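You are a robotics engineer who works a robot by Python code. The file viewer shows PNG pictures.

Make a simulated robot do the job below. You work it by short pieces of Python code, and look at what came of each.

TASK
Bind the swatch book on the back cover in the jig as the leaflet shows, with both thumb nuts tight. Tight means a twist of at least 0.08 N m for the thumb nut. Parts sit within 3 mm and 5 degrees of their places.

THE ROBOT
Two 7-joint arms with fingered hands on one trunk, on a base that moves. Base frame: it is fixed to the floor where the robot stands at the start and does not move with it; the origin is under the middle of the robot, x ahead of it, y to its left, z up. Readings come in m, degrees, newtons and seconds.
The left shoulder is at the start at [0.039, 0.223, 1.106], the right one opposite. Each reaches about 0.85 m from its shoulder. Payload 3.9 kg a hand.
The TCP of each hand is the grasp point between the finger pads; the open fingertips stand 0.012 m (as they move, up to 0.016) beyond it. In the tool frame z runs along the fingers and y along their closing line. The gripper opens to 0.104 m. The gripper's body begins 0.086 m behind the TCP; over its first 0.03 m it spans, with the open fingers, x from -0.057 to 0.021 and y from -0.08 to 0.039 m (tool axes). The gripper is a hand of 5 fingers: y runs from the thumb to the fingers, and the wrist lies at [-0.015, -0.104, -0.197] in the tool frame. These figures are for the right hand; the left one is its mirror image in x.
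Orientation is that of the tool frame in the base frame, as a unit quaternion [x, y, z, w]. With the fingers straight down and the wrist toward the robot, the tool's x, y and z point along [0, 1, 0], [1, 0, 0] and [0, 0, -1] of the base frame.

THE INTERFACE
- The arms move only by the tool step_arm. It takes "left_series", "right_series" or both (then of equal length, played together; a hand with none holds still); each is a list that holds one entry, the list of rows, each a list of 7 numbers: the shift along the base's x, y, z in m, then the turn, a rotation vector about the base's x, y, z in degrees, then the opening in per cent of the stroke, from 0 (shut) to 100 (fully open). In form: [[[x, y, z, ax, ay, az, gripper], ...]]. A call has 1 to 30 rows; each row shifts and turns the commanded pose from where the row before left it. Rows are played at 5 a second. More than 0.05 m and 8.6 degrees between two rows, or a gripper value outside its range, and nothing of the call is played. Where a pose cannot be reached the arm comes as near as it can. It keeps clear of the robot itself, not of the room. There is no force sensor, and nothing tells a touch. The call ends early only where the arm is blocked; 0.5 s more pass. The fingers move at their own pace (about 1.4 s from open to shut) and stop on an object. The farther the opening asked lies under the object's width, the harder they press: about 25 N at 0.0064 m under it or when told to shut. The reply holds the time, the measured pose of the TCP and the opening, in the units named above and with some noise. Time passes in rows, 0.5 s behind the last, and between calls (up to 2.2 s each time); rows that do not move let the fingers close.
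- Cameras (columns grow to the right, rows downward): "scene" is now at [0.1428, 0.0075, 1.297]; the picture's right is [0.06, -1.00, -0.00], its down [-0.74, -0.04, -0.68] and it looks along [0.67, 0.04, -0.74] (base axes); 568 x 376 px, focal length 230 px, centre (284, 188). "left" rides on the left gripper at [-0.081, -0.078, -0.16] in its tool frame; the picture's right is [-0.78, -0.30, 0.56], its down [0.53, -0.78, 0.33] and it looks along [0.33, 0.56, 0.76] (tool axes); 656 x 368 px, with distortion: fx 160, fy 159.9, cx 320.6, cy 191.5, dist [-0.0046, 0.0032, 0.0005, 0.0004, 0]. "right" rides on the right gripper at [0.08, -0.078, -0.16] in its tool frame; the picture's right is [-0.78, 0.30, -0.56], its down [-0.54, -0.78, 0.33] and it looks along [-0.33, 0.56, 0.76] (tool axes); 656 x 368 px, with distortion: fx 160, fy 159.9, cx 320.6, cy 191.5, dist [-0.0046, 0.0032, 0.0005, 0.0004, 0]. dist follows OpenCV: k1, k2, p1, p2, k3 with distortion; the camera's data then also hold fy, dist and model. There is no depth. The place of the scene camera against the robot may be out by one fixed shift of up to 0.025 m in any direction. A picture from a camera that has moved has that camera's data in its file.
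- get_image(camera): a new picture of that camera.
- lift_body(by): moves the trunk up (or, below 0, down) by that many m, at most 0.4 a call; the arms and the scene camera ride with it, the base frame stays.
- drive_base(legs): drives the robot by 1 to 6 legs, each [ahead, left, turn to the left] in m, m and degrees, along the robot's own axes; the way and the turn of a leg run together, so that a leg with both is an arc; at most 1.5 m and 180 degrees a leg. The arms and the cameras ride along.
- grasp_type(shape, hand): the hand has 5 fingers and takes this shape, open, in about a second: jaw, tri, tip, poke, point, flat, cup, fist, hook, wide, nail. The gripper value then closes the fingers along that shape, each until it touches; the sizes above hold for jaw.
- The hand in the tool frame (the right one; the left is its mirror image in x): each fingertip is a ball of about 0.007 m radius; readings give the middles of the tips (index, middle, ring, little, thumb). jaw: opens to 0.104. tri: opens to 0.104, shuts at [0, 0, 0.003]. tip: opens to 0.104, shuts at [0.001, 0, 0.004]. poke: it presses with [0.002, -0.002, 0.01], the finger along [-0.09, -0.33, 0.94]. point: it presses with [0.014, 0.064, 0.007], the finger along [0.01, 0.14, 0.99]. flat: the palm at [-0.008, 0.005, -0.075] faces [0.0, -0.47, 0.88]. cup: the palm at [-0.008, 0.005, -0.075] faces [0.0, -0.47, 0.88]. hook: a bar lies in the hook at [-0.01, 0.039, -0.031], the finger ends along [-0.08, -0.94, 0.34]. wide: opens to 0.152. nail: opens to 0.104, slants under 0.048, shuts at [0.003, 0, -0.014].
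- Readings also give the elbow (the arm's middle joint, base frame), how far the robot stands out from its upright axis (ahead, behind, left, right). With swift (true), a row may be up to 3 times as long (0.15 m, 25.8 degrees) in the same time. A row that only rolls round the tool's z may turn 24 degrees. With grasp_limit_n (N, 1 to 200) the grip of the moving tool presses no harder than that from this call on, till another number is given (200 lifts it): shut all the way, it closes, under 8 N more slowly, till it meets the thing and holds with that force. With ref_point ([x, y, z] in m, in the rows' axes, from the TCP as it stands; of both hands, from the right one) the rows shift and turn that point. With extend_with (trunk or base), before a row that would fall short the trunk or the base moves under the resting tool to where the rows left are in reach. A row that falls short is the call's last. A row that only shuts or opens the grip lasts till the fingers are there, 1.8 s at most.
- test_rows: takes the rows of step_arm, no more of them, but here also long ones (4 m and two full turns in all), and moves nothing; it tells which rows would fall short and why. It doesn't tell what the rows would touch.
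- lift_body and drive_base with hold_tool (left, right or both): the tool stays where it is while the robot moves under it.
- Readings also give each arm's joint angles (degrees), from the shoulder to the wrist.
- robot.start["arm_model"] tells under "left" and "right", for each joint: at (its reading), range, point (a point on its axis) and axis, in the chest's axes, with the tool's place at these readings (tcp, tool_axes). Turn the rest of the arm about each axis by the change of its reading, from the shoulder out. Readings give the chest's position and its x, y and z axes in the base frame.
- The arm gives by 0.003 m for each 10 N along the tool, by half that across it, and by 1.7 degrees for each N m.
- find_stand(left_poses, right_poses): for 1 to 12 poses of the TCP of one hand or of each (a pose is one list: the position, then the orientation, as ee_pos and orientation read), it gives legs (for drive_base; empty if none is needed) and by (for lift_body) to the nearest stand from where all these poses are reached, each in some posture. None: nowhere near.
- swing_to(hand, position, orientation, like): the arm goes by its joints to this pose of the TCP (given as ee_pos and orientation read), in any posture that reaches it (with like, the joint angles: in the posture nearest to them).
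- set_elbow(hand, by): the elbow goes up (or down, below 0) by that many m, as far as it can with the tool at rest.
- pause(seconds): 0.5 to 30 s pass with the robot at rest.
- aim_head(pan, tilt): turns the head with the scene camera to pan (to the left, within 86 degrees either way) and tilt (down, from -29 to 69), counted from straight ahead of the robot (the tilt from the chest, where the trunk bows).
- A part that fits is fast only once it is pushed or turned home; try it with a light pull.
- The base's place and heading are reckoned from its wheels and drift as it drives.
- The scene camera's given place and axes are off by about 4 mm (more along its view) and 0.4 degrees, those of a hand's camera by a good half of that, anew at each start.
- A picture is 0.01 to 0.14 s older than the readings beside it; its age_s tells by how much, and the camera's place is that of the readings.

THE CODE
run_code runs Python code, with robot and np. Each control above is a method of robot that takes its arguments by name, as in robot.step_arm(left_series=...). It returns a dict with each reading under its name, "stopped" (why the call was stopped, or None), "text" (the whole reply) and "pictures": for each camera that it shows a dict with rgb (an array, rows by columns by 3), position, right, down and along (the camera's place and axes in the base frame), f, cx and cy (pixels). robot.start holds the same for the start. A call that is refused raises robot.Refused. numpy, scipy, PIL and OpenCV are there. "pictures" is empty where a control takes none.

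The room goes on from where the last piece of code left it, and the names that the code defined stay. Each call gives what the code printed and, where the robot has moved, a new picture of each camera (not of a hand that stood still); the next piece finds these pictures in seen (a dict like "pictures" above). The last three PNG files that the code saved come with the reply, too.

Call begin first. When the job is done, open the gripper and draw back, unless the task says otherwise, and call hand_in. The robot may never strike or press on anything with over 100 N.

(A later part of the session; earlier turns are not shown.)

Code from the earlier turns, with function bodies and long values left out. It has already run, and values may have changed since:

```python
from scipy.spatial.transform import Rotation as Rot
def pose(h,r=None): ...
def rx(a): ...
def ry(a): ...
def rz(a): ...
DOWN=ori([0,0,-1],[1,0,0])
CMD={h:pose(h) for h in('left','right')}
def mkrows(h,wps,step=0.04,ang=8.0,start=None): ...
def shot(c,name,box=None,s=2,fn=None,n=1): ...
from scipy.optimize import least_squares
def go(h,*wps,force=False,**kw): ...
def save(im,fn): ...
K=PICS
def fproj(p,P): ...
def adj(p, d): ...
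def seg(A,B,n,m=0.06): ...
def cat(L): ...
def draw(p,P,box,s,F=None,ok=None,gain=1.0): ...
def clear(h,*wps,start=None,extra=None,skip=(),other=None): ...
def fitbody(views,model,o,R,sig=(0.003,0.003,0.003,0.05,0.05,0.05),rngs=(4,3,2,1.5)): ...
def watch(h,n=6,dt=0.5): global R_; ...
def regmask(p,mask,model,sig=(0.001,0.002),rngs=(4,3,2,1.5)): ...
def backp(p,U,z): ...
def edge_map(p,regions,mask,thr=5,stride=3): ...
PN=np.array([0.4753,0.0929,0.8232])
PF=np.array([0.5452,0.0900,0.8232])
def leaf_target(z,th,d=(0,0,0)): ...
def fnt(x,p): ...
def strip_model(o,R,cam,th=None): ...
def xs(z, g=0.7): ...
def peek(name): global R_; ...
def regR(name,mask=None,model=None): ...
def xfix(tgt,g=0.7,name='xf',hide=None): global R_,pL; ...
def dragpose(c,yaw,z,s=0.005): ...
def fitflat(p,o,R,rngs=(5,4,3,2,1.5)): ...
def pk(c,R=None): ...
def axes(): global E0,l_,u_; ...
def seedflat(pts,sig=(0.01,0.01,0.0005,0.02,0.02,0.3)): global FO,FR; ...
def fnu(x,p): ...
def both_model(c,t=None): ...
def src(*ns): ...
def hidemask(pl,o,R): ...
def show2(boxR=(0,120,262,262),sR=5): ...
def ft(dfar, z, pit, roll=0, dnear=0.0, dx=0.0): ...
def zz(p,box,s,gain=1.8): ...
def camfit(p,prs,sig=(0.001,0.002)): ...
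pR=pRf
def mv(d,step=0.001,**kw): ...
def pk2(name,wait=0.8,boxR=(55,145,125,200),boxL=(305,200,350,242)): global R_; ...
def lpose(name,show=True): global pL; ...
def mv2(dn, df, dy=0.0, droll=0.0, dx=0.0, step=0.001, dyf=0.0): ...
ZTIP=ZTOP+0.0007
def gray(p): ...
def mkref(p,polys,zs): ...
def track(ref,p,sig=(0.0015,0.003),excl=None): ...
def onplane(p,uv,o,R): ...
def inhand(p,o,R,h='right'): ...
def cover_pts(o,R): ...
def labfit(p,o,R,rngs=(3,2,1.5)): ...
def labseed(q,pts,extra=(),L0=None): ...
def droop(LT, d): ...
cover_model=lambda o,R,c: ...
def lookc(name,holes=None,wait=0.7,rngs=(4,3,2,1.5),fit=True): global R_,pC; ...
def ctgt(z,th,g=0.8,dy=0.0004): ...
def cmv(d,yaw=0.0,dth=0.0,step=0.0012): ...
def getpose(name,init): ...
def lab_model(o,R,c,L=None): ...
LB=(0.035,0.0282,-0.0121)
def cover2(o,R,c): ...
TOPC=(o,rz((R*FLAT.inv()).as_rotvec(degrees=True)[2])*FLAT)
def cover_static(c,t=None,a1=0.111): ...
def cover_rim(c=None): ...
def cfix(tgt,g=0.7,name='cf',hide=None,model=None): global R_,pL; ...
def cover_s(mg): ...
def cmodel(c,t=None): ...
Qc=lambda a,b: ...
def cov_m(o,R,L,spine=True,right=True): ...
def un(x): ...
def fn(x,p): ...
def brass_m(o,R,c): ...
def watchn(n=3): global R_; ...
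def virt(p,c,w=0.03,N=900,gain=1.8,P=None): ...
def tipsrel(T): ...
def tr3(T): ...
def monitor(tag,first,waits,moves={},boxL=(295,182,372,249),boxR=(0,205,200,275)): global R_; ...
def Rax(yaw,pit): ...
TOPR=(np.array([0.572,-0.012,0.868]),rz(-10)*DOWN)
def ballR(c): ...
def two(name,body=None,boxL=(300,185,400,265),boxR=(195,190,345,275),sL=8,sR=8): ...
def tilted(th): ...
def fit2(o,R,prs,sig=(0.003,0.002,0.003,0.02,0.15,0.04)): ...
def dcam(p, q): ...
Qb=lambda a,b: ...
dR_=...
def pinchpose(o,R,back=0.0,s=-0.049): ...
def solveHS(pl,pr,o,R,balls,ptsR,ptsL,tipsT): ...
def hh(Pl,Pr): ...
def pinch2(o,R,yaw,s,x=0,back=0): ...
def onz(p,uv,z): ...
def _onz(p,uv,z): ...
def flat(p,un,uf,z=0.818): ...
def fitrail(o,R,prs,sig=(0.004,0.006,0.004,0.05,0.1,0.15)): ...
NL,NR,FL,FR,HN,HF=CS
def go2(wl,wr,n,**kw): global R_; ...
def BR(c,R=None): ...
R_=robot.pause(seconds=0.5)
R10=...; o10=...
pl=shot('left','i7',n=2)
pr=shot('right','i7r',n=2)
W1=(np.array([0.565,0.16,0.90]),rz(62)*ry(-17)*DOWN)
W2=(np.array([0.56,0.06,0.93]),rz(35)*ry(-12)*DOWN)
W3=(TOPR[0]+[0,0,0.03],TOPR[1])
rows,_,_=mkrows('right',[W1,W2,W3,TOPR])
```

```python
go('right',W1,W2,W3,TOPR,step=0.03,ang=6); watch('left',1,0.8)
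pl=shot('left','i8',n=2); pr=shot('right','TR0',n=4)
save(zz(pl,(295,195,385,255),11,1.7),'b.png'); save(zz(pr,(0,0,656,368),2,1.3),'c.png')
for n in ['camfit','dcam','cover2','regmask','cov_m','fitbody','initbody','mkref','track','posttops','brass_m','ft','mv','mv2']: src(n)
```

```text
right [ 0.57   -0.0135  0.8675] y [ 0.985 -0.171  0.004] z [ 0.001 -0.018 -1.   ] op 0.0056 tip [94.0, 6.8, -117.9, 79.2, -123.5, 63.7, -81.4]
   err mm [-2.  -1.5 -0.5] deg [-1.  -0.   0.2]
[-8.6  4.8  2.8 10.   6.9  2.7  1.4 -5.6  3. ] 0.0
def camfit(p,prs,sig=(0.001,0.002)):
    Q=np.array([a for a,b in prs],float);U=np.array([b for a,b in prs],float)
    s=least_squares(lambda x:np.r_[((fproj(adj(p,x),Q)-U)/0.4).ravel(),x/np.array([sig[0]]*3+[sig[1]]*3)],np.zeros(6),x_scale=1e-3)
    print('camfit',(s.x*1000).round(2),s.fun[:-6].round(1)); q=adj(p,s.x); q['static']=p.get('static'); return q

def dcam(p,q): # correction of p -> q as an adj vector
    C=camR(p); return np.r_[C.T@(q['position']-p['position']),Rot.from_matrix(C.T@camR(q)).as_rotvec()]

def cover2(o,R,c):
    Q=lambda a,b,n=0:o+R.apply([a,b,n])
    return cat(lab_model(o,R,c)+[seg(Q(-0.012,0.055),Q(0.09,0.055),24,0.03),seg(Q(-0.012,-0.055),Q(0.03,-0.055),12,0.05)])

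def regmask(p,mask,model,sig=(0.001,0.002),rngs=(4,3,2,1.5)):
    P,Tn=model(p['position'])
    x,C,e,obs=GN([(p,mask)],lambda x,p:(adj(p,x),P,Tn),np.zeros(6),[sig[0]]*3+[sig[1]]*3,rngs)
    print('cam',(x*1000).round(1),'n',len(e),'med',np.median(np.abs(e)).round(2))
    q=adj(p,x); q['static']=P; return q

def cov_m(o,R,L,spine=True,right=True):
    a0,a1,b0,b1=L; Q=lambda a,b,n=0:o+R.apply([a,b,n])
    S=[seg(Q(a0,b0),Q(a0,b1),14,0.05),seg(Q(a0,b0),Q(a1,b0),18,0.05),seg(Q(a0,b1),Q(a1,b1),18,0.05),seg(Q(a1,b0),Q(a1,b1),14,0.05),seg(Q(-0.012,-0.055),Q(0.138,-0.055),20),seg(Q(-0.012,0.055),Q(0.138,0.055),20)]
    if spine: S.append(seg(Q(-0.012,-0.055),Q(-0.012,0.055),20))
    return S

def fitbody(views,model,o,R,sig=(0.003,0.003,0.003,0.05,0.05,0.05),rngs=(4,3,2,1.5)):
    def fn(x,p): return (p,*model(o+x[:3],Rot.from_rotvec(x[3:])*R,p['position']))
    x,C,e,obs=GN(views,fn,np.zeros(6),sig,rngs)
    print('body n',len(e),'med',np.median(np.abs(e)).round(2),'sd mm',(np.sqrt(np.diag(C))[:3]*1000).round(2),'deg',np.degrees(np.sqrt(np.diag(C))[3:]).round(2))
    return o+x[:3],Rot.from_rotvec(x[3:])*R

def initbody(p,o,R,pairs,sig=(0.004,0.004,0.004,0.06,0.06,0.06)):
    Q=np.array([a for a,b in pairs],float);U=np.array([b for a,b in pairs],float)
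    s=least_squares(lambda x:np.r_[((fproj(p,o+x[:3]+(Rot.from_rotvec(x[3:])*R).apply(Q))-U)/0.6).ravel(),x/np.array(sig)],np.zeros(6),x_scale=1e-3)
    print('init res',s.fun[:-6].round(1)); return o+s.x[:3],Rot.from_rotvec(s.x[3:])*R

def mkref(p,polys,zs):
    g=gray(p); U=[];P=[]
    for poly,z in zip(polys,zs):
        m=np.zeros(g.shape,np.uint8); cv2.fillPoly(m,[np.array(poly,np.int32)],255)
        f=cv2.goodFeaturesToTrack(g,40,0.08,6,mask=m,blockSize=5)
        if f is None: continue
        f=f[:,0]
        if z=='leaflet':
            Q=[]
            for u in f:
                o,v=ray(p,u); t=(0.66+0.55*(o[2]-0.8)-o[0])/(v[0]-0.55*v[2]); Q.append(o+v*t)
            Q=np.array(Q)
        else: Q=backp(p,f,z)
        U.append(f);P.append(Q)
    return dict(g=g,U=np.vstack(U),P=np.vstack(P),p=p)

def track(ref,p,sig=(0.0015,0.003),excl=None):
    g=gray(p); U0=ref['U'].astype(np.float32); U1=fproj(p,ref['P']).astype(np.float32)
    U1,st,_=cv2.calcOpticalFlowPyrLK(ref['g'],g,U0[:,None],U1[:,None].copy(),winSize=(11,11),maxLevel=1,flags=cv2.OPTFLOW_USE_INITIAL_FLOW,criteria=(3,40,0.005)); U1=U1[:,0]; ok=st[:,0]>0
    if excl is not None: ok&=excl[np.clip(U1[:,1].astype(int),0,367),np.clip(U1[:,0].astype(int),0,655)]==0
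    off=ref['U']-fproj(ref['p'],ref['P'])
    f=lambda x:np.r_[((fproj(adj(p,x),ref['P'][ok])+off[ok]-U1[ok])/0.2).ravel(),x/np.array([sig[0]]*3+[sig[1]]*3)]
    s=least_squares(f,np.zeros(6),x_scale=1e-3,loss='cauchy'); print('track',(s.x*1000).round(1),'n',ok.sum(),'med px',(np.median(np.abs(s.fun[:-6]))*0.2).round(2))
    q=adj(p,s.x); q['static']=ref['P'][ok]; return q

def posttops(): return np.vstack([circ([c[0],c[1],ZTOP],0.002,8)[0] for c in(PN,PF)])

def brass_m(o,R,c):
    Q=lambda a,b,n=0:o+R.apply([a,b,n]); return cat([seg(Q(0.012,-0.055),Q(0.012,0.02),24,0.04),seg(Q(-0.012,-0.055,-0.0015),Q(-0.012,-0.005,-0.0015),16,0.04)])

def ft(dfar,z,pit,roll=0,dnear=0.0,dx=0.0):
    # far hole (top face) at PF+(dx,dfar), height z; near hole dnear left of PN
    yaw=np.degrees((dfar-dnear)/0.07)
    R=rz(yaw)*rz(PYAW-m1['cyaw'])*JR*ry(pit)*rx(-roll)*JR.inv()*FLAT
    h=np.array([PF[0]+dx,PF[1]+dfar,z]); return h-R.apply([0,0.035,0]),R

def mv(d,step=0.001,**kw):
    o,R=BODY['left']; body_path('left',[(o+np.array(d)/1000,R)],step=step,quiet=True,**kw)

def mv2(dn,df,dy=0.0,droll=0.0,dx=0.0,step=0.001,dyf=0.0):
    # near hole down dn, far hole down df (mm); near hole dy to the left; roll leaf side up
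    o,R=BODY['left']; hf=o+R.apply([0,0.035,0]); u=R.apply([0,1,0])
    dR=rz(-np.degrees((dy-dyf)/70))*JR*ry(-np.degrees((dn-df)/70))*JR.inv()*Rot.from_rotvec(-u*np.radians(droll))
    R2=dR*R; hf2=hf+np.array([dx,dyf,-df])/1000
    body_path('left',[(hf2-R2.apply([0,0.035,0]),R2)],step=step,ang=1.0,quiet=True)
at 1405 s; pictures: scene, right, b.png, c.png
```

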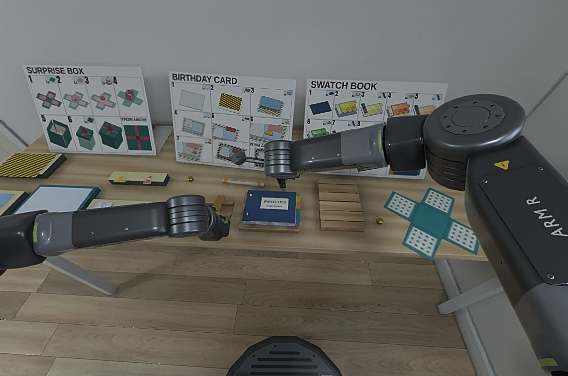

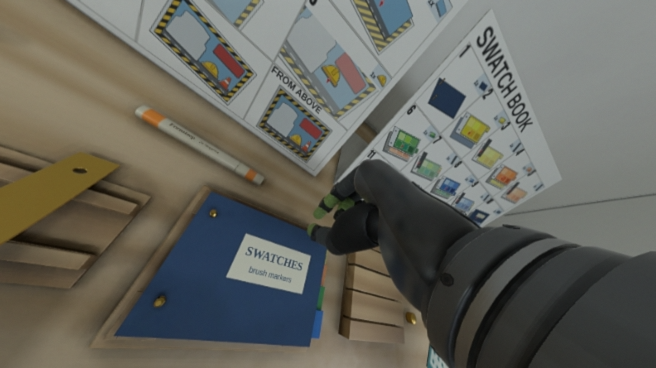

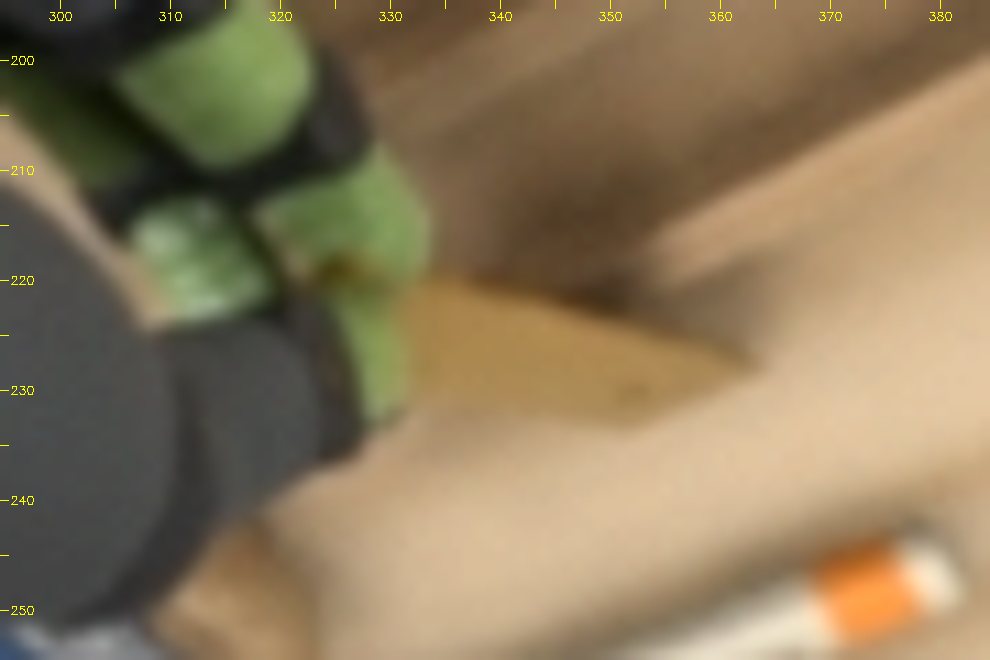

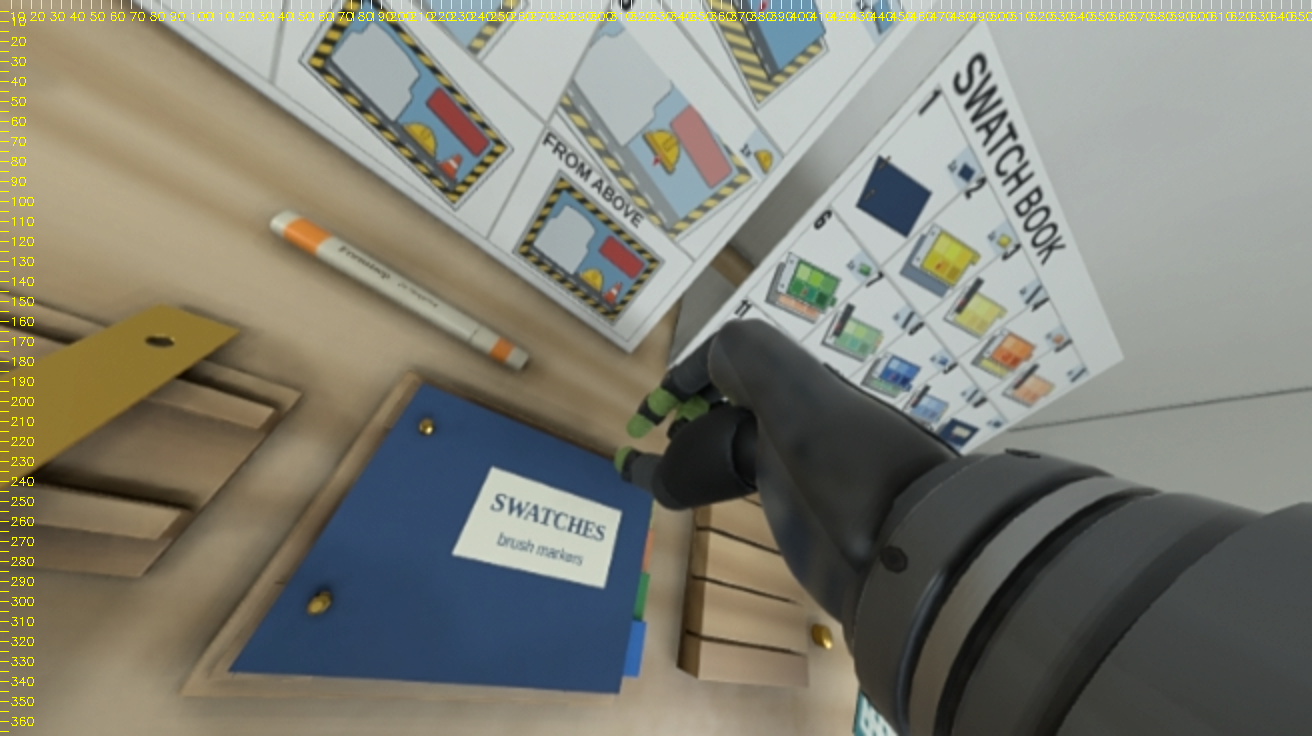

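```python
save(zz(pr,(195,195,235,230),24,1.7),'a.png'); save(zz(pr,(140,280,180,320),22,1.7),'b.png'); save(zz(pr,(0,140,130,245),8,1.5),'c.png')
pr2=adj(pr,dR_); print(pr2['position'],fproj(pr2,[[*PF[:2],ZTIP],[*PN[:2],ZTIP],[*PF[:2],0.8412],[*PN[:2],0.8412]]))
print(TOPC); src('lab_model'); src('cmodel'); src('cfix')
```

```text
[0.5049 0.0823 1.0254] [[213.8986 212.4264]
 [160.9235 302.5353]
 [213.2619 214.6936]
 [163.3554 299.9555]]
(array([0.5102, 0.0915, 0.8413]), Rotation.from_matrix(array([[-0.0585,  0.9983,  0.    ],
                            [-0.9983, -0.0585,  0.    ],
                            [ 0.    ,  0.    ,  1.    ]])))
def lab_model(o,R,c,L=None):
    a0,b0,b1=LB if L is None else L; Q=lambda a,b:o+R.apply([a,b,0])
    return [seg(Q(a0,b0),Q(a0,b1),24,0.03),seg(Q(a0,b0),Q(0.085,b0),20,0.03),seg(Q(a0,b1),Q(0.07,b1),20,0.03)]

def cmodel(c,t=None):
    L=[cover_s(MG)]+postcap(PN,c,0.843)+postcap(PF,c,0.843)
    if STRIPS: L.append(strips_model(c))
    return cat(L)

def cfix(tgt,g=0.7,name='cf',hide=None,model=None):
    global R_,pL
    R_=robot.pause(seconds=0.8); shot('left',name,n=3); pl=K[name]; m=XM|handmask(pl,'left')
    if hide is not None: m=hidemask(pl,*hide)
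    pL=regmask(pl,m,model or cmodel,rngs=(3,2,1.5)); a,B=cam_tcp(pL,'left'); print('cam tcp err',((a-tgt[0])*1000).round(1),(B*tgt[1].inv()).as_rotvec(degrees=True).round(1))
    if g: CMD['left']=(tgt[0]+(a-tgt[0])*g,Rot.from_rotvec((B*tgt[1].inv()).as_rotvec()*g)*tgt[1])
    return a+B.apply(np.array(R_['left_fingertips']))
at 1405 s; pictures: a.png, b.png, c.png
```

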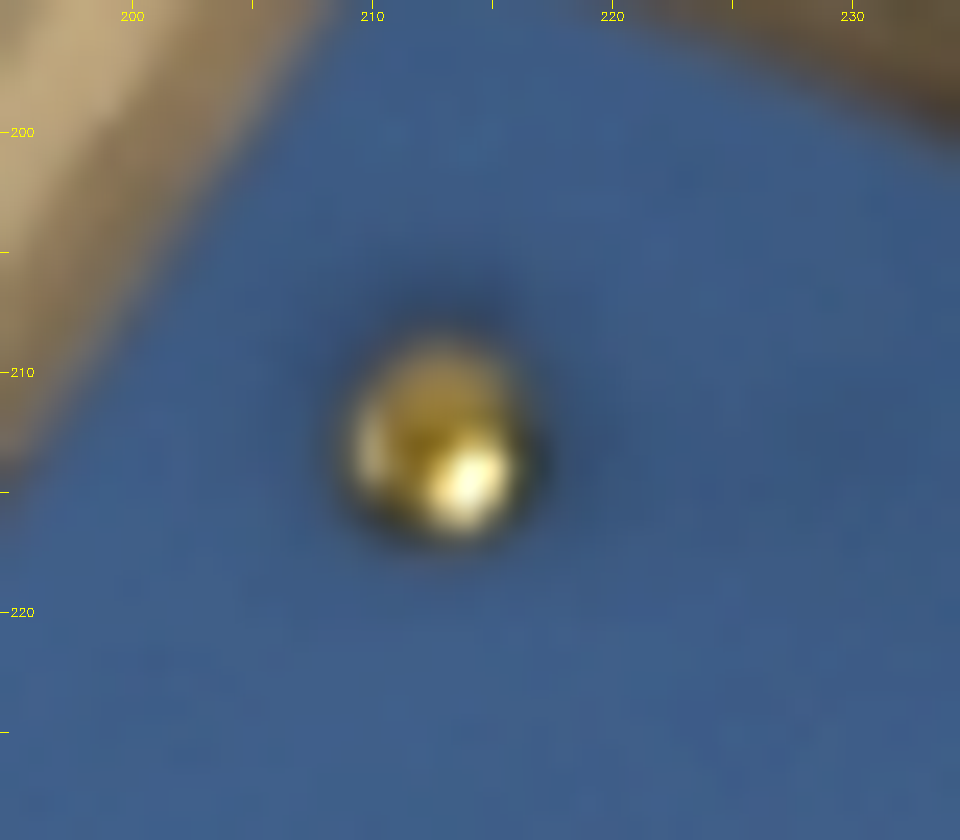

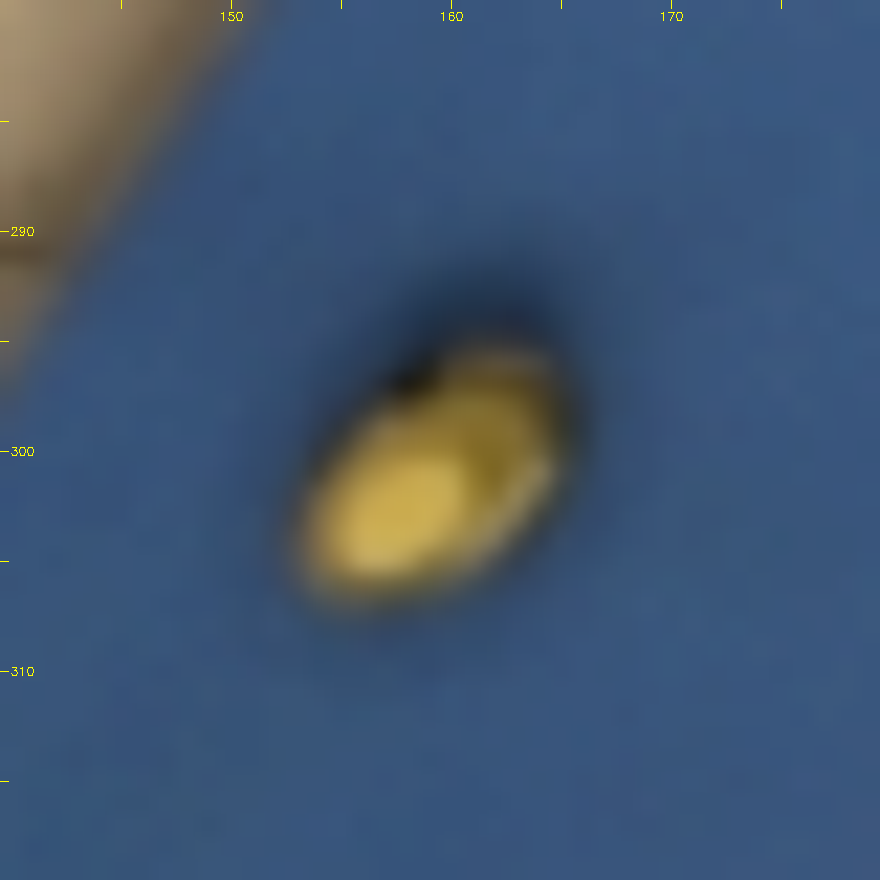

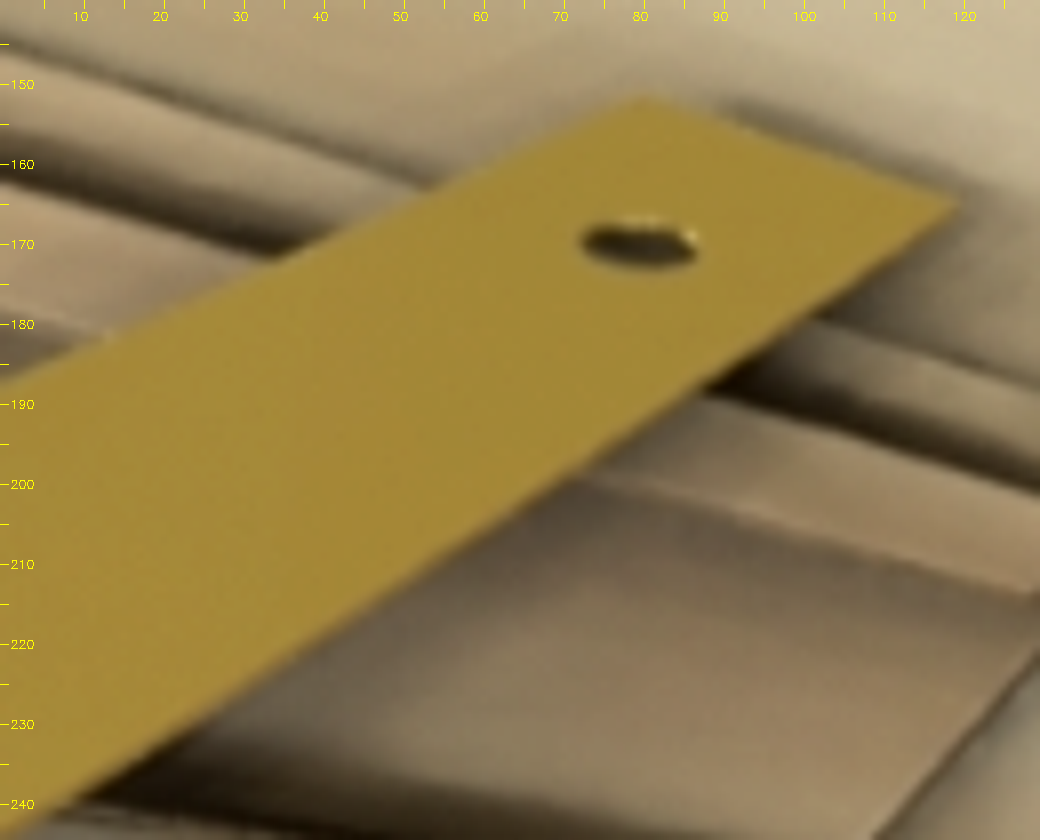

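```python
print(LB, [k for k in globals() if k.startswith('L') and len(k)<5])
oC,RC=TOPC; Qc=lambda a,b:oC+RC.apply([a,b,0])
q=camfit(pr2,[([*PF[:2],ZTIP],(213.1,211.3)),([*PN[:2],ZTIP],(157.9,303)),([*PF[:2],0.8412],(212.6,213.7)),([*PN[:2],0.8412],(160.3,300.4)),(Qc(-0.012,-0.055),(115.3,335.3)),(Qc(-0.012,0.055),(210.6,190.8)),(Qc(0.138,-0.055),(310,346.5))],sig=(0.002,0.004))
def covtop(c): return cat([seg(Qc(-0.012,-0.055),Qc(-0.012,0.055),30),seg(Qc(-0.012,-0.055),Qc(0.13,-0.055),30),seg(Qc(-0.012,0.055),Qc(0.09,0.055),30)]+lab_model(oC,RC,c))
q2=regmask(q,np.zeros((368,656),np.uint8),covtop,rngs=(3,2,1.5))
print(fproj(q,[[*PF[:2],ZTIP],[*PN[:2],ZTIP]]),fproj(q2,[[*PF[:2],ZTIP],[*PN[:2],ZTIP]]),q['position'],q2['position'])
save(draw(q2,covtop(q2['position'])[0],(100,180,340,360),4,gain=1.3),'a.png')
```

```text
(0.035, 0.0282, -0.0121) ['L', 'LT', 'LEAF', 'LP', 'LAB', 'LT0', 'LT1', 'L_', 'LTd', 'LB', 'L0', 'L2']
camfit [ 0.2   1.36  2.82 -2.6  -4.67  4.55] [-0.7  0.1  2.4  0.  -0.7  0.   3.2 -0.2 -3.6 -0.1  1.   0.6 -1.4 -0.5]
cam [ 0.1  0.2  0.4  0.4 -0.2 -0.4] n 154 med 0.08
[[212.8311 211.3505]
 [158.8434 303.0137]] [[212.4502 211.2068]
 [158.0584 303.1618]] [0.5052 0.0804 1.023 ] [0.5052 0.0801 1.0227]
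at 1405 s; pictures: a.png
```

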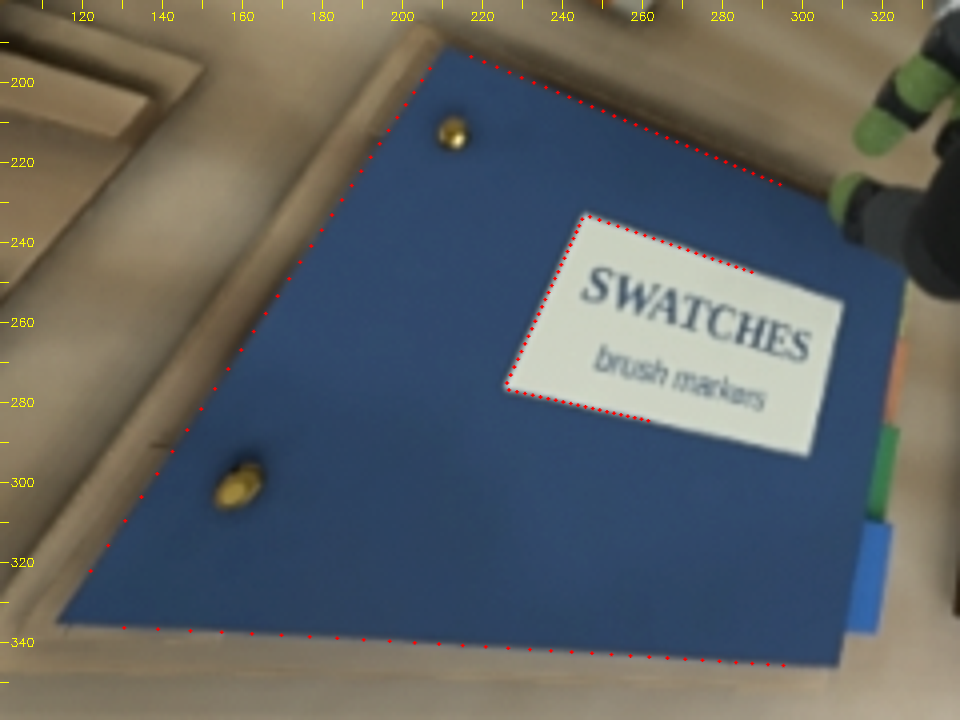

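```python
pTR=q2; dTR=dcam(pr,q2)
PFr=onz(pTR,(213.0,211.3),ZTIP); PNr=onz(pTR,(157.9,303),ZTIP); print(PFr,PNr,np.linalg.norm(PFr-PNr))
REFR=mkref(pTR,[[(250,228),(315,250),(305,298),(222,282)],[(150,10),(400,10),(310,165)],[(345,150),(480,40),(540,170),(480,215),(380,160)]],[0.8413,'leaflet','leaflet']); print(len(REFR['U']))
def strip_edges(o,R,c,s0=-0.03):
    Q=lambda a,b,n=0:o+R.apply([a,b,n]); S=[]
    for a in(-0.012,0.012):
        n=0 if (c-Q(a,0))@R.apply([np.sign(a),0,0])<0 else -0.0015
        S.append(seg(Q(a,s0,n),Q(a,0.055,n),24,0.04))
    n=0 if (c-Q(0,0.055))@R.apply([0,1,0])<0 else -0.0015
    S.append(seg(Q(-0.012,0.055,n),Q(0.012,0.055,n),12,0.1))
    return cat(S)
def fitS(o,R,prs,pinch=True,sig=(0.006,0.006,0.006,0.15,0.15,0.15),ps=(0.002,0.002,0.0015)):
    a,B=pose('left'); c=a+B.apply([0.0003,0,0.003])
    def f(x):
        Rr=Rot.from_rotvec(x[3:])*R; oo=o+x[:3]
        r=[(fproj(q,[oo+Rr.apply(Q)])[0]-U)/0.5 for q,Q,U in prs]
        if pinch: r.append((Rr.inv().apply(c-oo)-[0.0005,-0.0475,-0.00075])/np.array(ps))
        return np.r_[np.concatenate(r),x/np.array(sig)]
    s=least_squares(f,np.zeros(6),x_scale=1e-3); print('res',s.fun[:-6].round(1)); o,R=o+s.x[:3],Rot.from_rotvec(s.x[3:])*R; rep(o,R); return o,R
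def rep(o,R):
    u=R.apply([0,1,0]); hf=o+u*0.035; hn=o-u*0.035; a,B=pose('left')
    print('pitch',round(np.degrees(-np.arcsin(u[2])),1),'yaw',round(np.degrees(np.arctan2(u[1],u[0])),1),'roll(right up)',round(np.degrees(np.arcsin(R.apply([1,0,0])[2])),1),'far hole-post',((hf-PFr)*1000).round(1),'near',((hn-PNr)*1000).round(1),'far end under z',round((o+R.apply([0,0.055,-0.0015]))[2],4),'pinch',(R.inv().apply(a+B.apply([0,0,0.003])-o)*1000).round(1))
oS,RS=fitS(o10+[0,0,0.009],R10,[(pTR,FL,(80.8,151)),(pTR,FR,(120,165)),(pTR,HF,(79.5,169.8)),(pl,FL,(364,227.7)),(pl,HF,(352.3,230.3))])
save(draw(pTR,strip_edges(oS,RS,pTR['position'])[0],(0,140,130,245),8,gain=1.4),'a.png'); save(draw(pl,strip_edges(oS,RS,pl['position'])[0],(295,195,385,255),11,gain=1.7),'b.png')
print(np.degrees(np.arctan2(PFr[1]-PNr[1],PFr[0]-PNr[0])))
```

```text
[0.5453 0.0896 0.8509] [0.4754 0.093  0.8509] 0.06996814146228379
99
res [-0.3 -0.2  0.7 -0.4 -0.   0.2 -0.5  0.5  0.4 -1.2  0.1  0.9 -0.4]
pitch 27.2 yaw 3.9 roll(right up) -5.8 far hole-post [  7.8  99.6 -31.4] near [15.6 92.   0.7] far end under z 0.809 pinch [  0.5 -45.7  -1.4]
-2.832060280500843
at 1405 s; pictures: a.png, b.png
```

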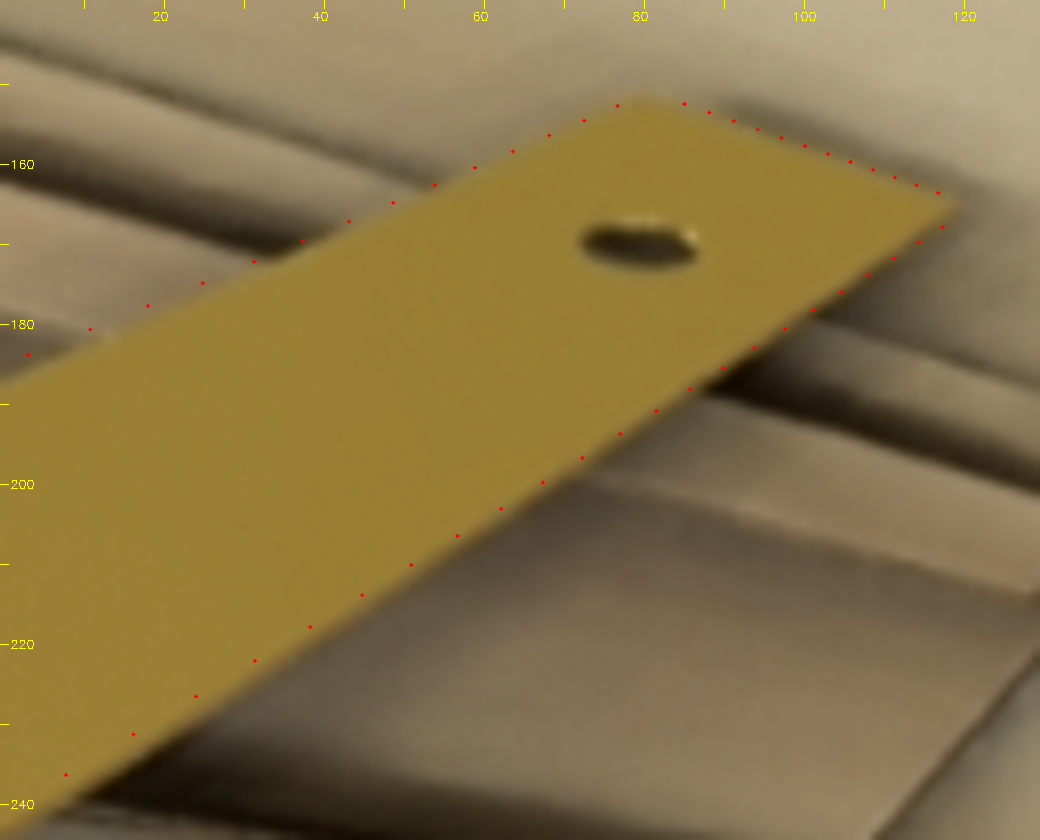

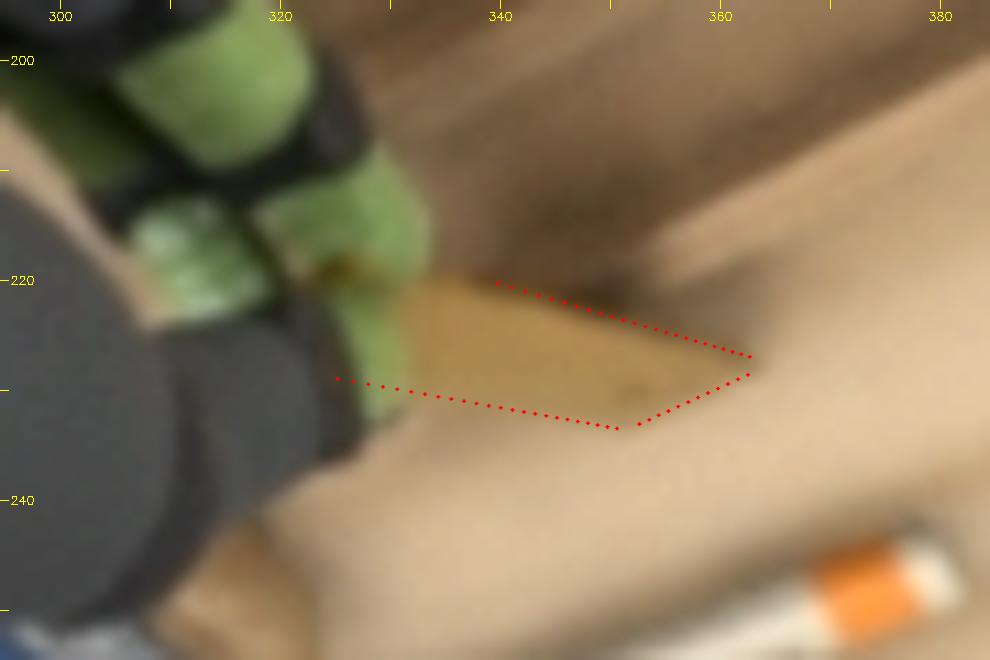

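```python
SY=-2.83
def tgtS(dx,dy,z,pit,dyn=0.0,roll=0):
    R=rz(SY+np.degrees((dy-dyn)/70))*ry(pit)*rx(-roll)*rz(-90); h=np.array([PFr[0]+dx/1000,PFr[1]+dy/1000,z]); return h-R.apply([0,0.035,0]),R
def handfor(oT,RT):
    D=RT*RS.inv(); return oT+D.apply(CMD['left'][0]-oS),D*CMD['left'][1]
def moveS(*T,step=0.002,ang=1.0,g=0):
    global oS,RS
    W=[(*handfor(*t),g) for t in T]; go('left',*W,step=step,ang=ang,quiet=True); oS,RS=T[-1]
T1=tgtS(5,95,0.845,20,92); T2=tgtS(0,88,0.868,12,88); T3=tgtS(0,0,0.866,12,0)
W=[handfor(*t) for t in(T1,T2,T3)]; print([w[0] for w in W],W[2][1].apply([0,0,1]),W[2][1].apply([1,0,0])); clear('left',*W,other=pose('right'))
Wf=handfor(*tgtS(0,0,0.847,12,0)); clear('left',Wf,start=Wf,other=pose('right'))
rows,_,_=mkrows('left',W+[Wf]); print(len(rows),robot.test_rows(left_series=[rows])['text'].split('\n')[0])
```

```text
[array([0.4713, 0.1821, 0.8724]), array([0.4632, 0.1786, 0.8841]), array([0.4632, 0.0906, 0.8821])] [ 0.9829 -0.0894 -0.1609] [-0.0785 -0.9942  0.073 ]
clear {'table': (0.026, 0, 1), 'jig': (0.022, 2, 1), 'posts': (0.018, 2, 1), 'strips': (0.01, 0, 1), 'stack': (0.006, 2, 1)}
clear {'table': (0.022, 0, 2), 'jig': (0.003, 0, 1), 'posts': (0.001, 0, 0), 'stack': (-0.008, 0, 1)}
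8 every row is in reach
at 1405 s; pictures: scene
```

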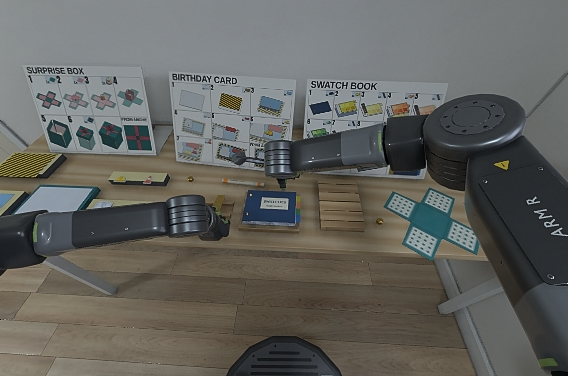

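```python
moveS(T1,T2,step=0.006,ang=2)
def lookS(name,boxR=(110,170,270,350),sR=5,boxL=(295,195,385,255)):
    global pl,pr,pR
    pl=shot('left',name); pr=shot('right',name+'r',n=2); 
    m=np.zeros((368,656),np.uint8); pR=track(REFR,adj(pr,dTR))
    E=strip_edges(oS,RS,pR['position'])[0]; H=np.vstack([oS+RS.apply([0.003*np.cos(t),s+0.003*np.sin(t),0]) for s in(-0.035,0.035) for t in np.linspace(0,6.28,9)[:-1]])
    save(draw(pR,np.vstack([E,H,PFr,PNr]),boxR,sR,gain=1.5),'a.png'); save(draw(pl,strip_edges(oS,RS,pl['position'])[0],boxL,11,gain=1.7),'b.png')
    print(np.array(R_['left_fingertips'])[[0,1,4]].ravel(),(pose('left')[0]-CMD['left'][0]).round(4))
lookS('j0',(0,110,200,290),5)
```

```text
track [ 0.6 -0.4  0.3 -1.2  0.9 -1.6] n 99 med px 0.03
[-0.0086  0.0048  0.0028  0.01    0.0069  0.0027  0.0003 -0.0062  0.0022] [-0.0004  0.0013  0.0006]
at 1407 s; pictures: scene, left, a.png, b.png
```

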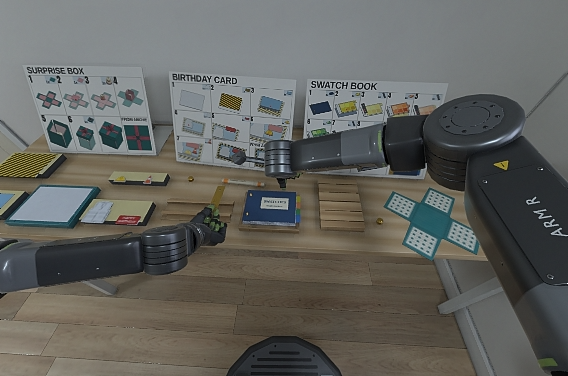

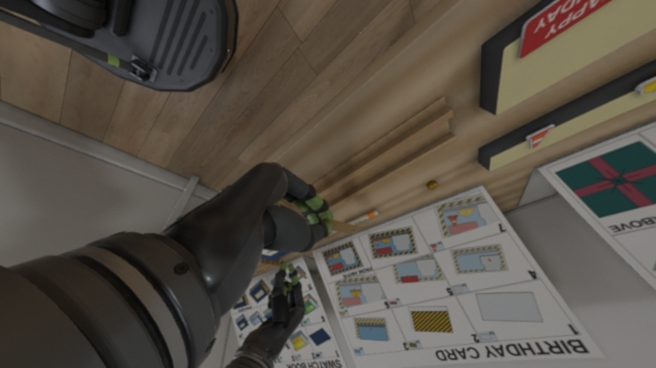

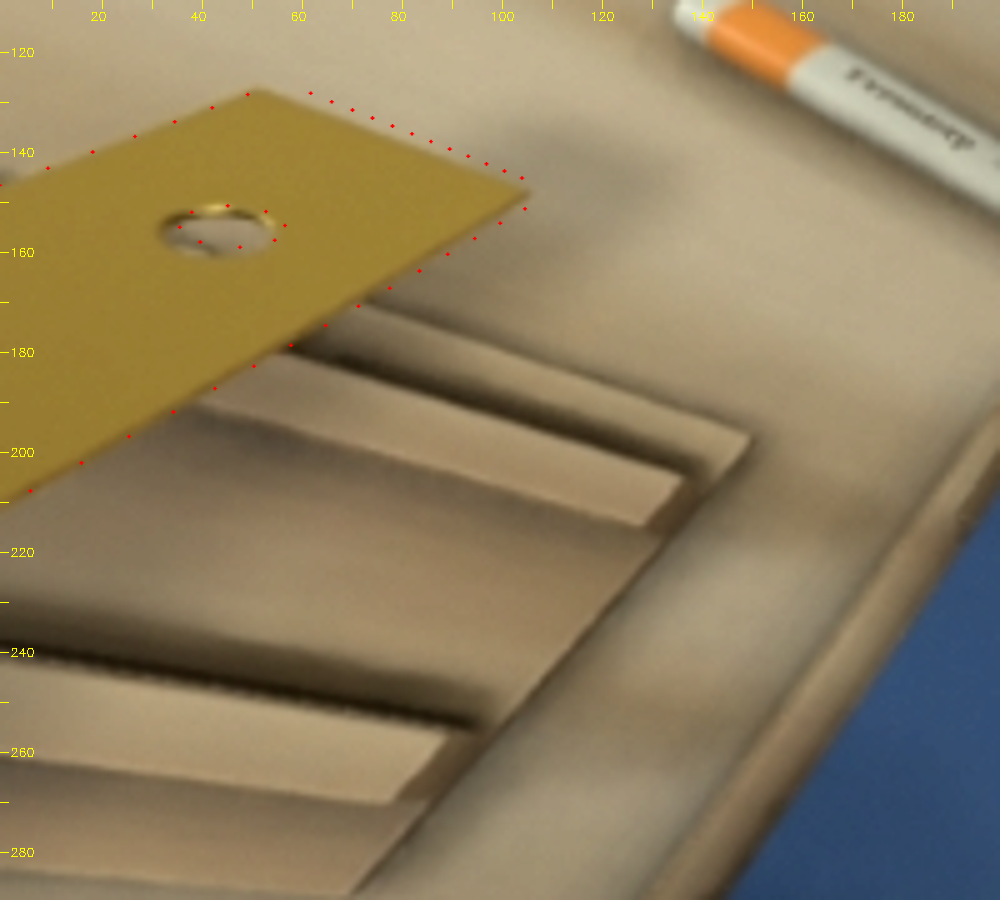

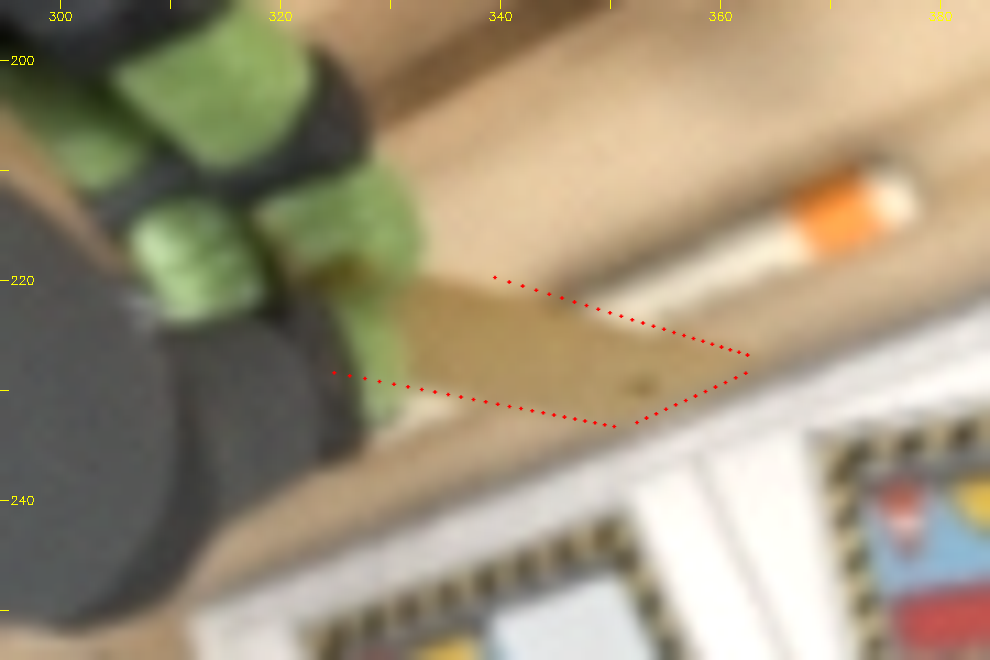

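```python
moveS(T3,step=0.011,ang=2); R_=robot.pause(seconds=0.5)
lookS('j1',(90,170,270,368),5)
```

```text
track [ 0.6 -0.3  0.3 -1.   0.8 -1.6] n 99 med px 0.02
[-0.0086  0.0048  0.0028  0.01    0.0069  0.0027  0.0016 -0.0057  0.0024] [-0.0012  0.001   0.0007]
at 1410 s; pictures: scene, left, a.png, b.png
```

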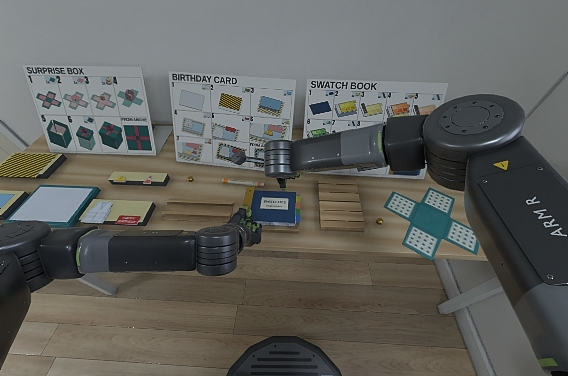

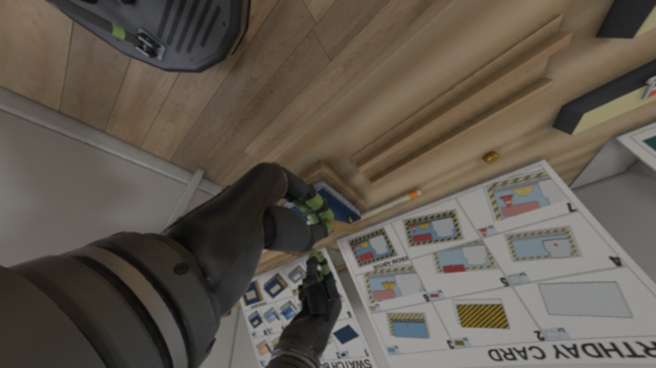

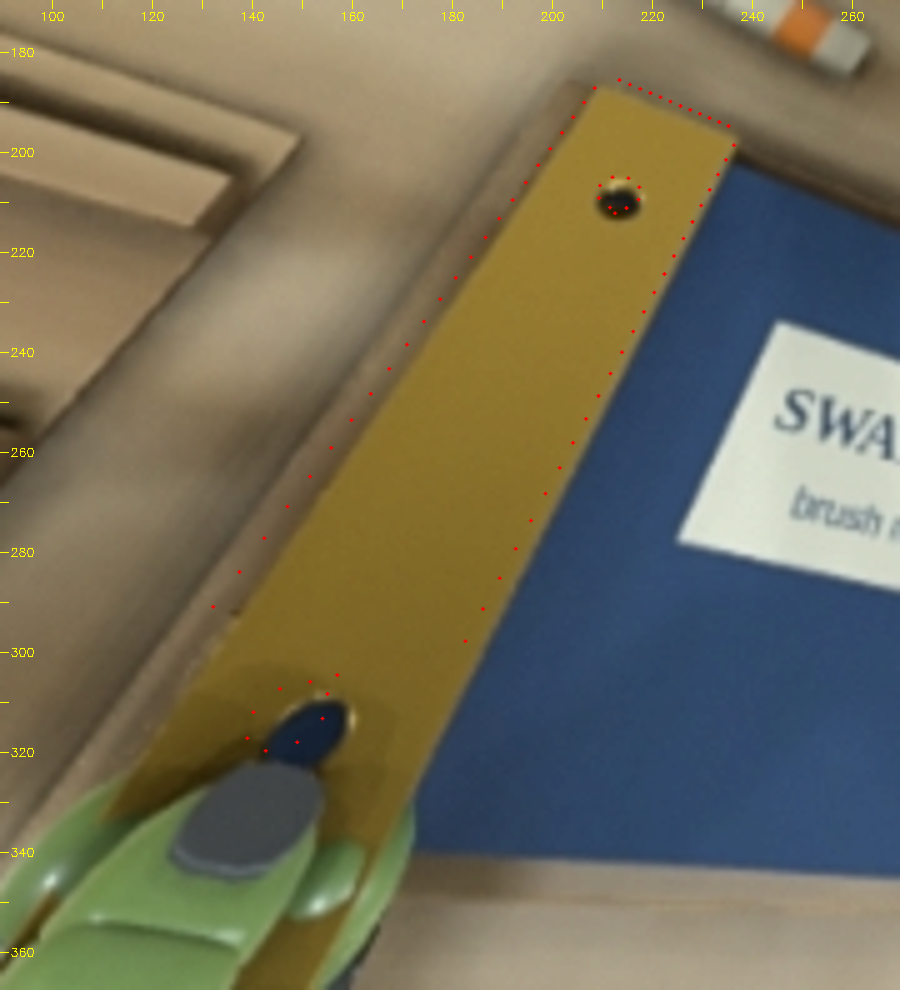

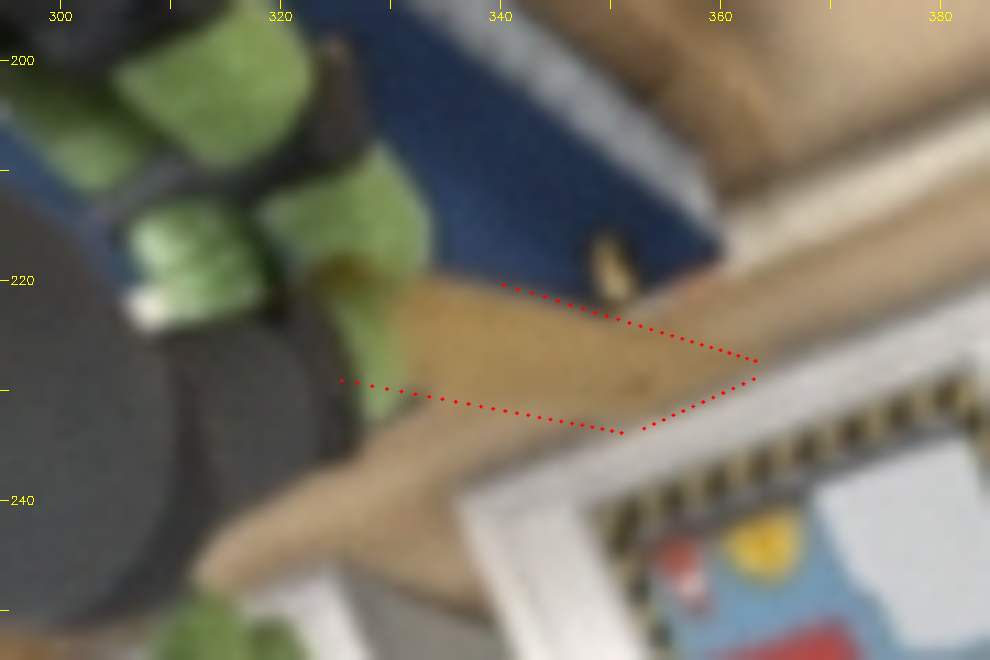

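```python
oS,RS=fitS(oS,RS,[(pR,FL,(209.2,186.3)),(pR,FR,(237.8,197.2)),(pR,HF,(213.7,209.6)),(pR,HN,(151,315.8)),(pl,HF,(352.5,229.7))])
Z0=np.zeros((368,656),np.uint8)
def smodel(o,R,c):
    P,T=strip_edges(o,R,c,-0.033); return P,T
o_,R_2=fitbody([(pR,Z0)],smodel,oS,RS,sig=(0.001,0.001,0.002,0.03,0.03,0.03),rngs=(2.5,2,1.5)); rep(o_,R_2)
H=lambda o,R:np.vstack([o+R.apply([0.003*np.cos(t),s+0.003*np.sin(t),0]) for s in(-0.035,0.035) for t in np.linspace(0,6.28,13)[:-1]])
save(draw(pR,np.vstack([smodel(o_,R_2,pR['position'])[0],H(o_,R_2),PFr,PNr]),(180,178,250,240),14,gain=1.5),'a.png')
save(draw(pR,np.vstack([smodel(o_,R_2,pR['position'])[0],H(o_,R_2),PFr,PNr]),(110,275,200,350),11,gain=1.5),'b.png')
print(fproj(pl,[PFr,[*PFr[:2],0.8412]]))
```

```text
res [ 1.  -0.1 -0.8 -0.7 -0.6  0.4 -0.  -0.2 -0.9  0.1 -0.4  0.9 -0.2]
pitch 12.7 yaw -1.4 roll(right up) 0.9 far hole-post [-1.4 -0.7 14.7] near [ 0.3 -2.5 30.1] far end under z 0.8598 pinch [ -0.6 -45.7  -1.1]
body n 60 med 0.04 sd mm [0.49 0.05 0.55] deg [1.23 0.84 0.29]
pitch 12.3 yaw -1.4 roll(right up) 0.5 far hole-post [-1.7 -0.9 14.8] near [-0.2 -2.7 29.6] far end under z 0.8599 pinch [ -0.8 -45.3  -0.4]
[[350.4552 221.7119]
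 [348.9515 216.6859]]
at 1410 s; pictures: a.png, b.png
```

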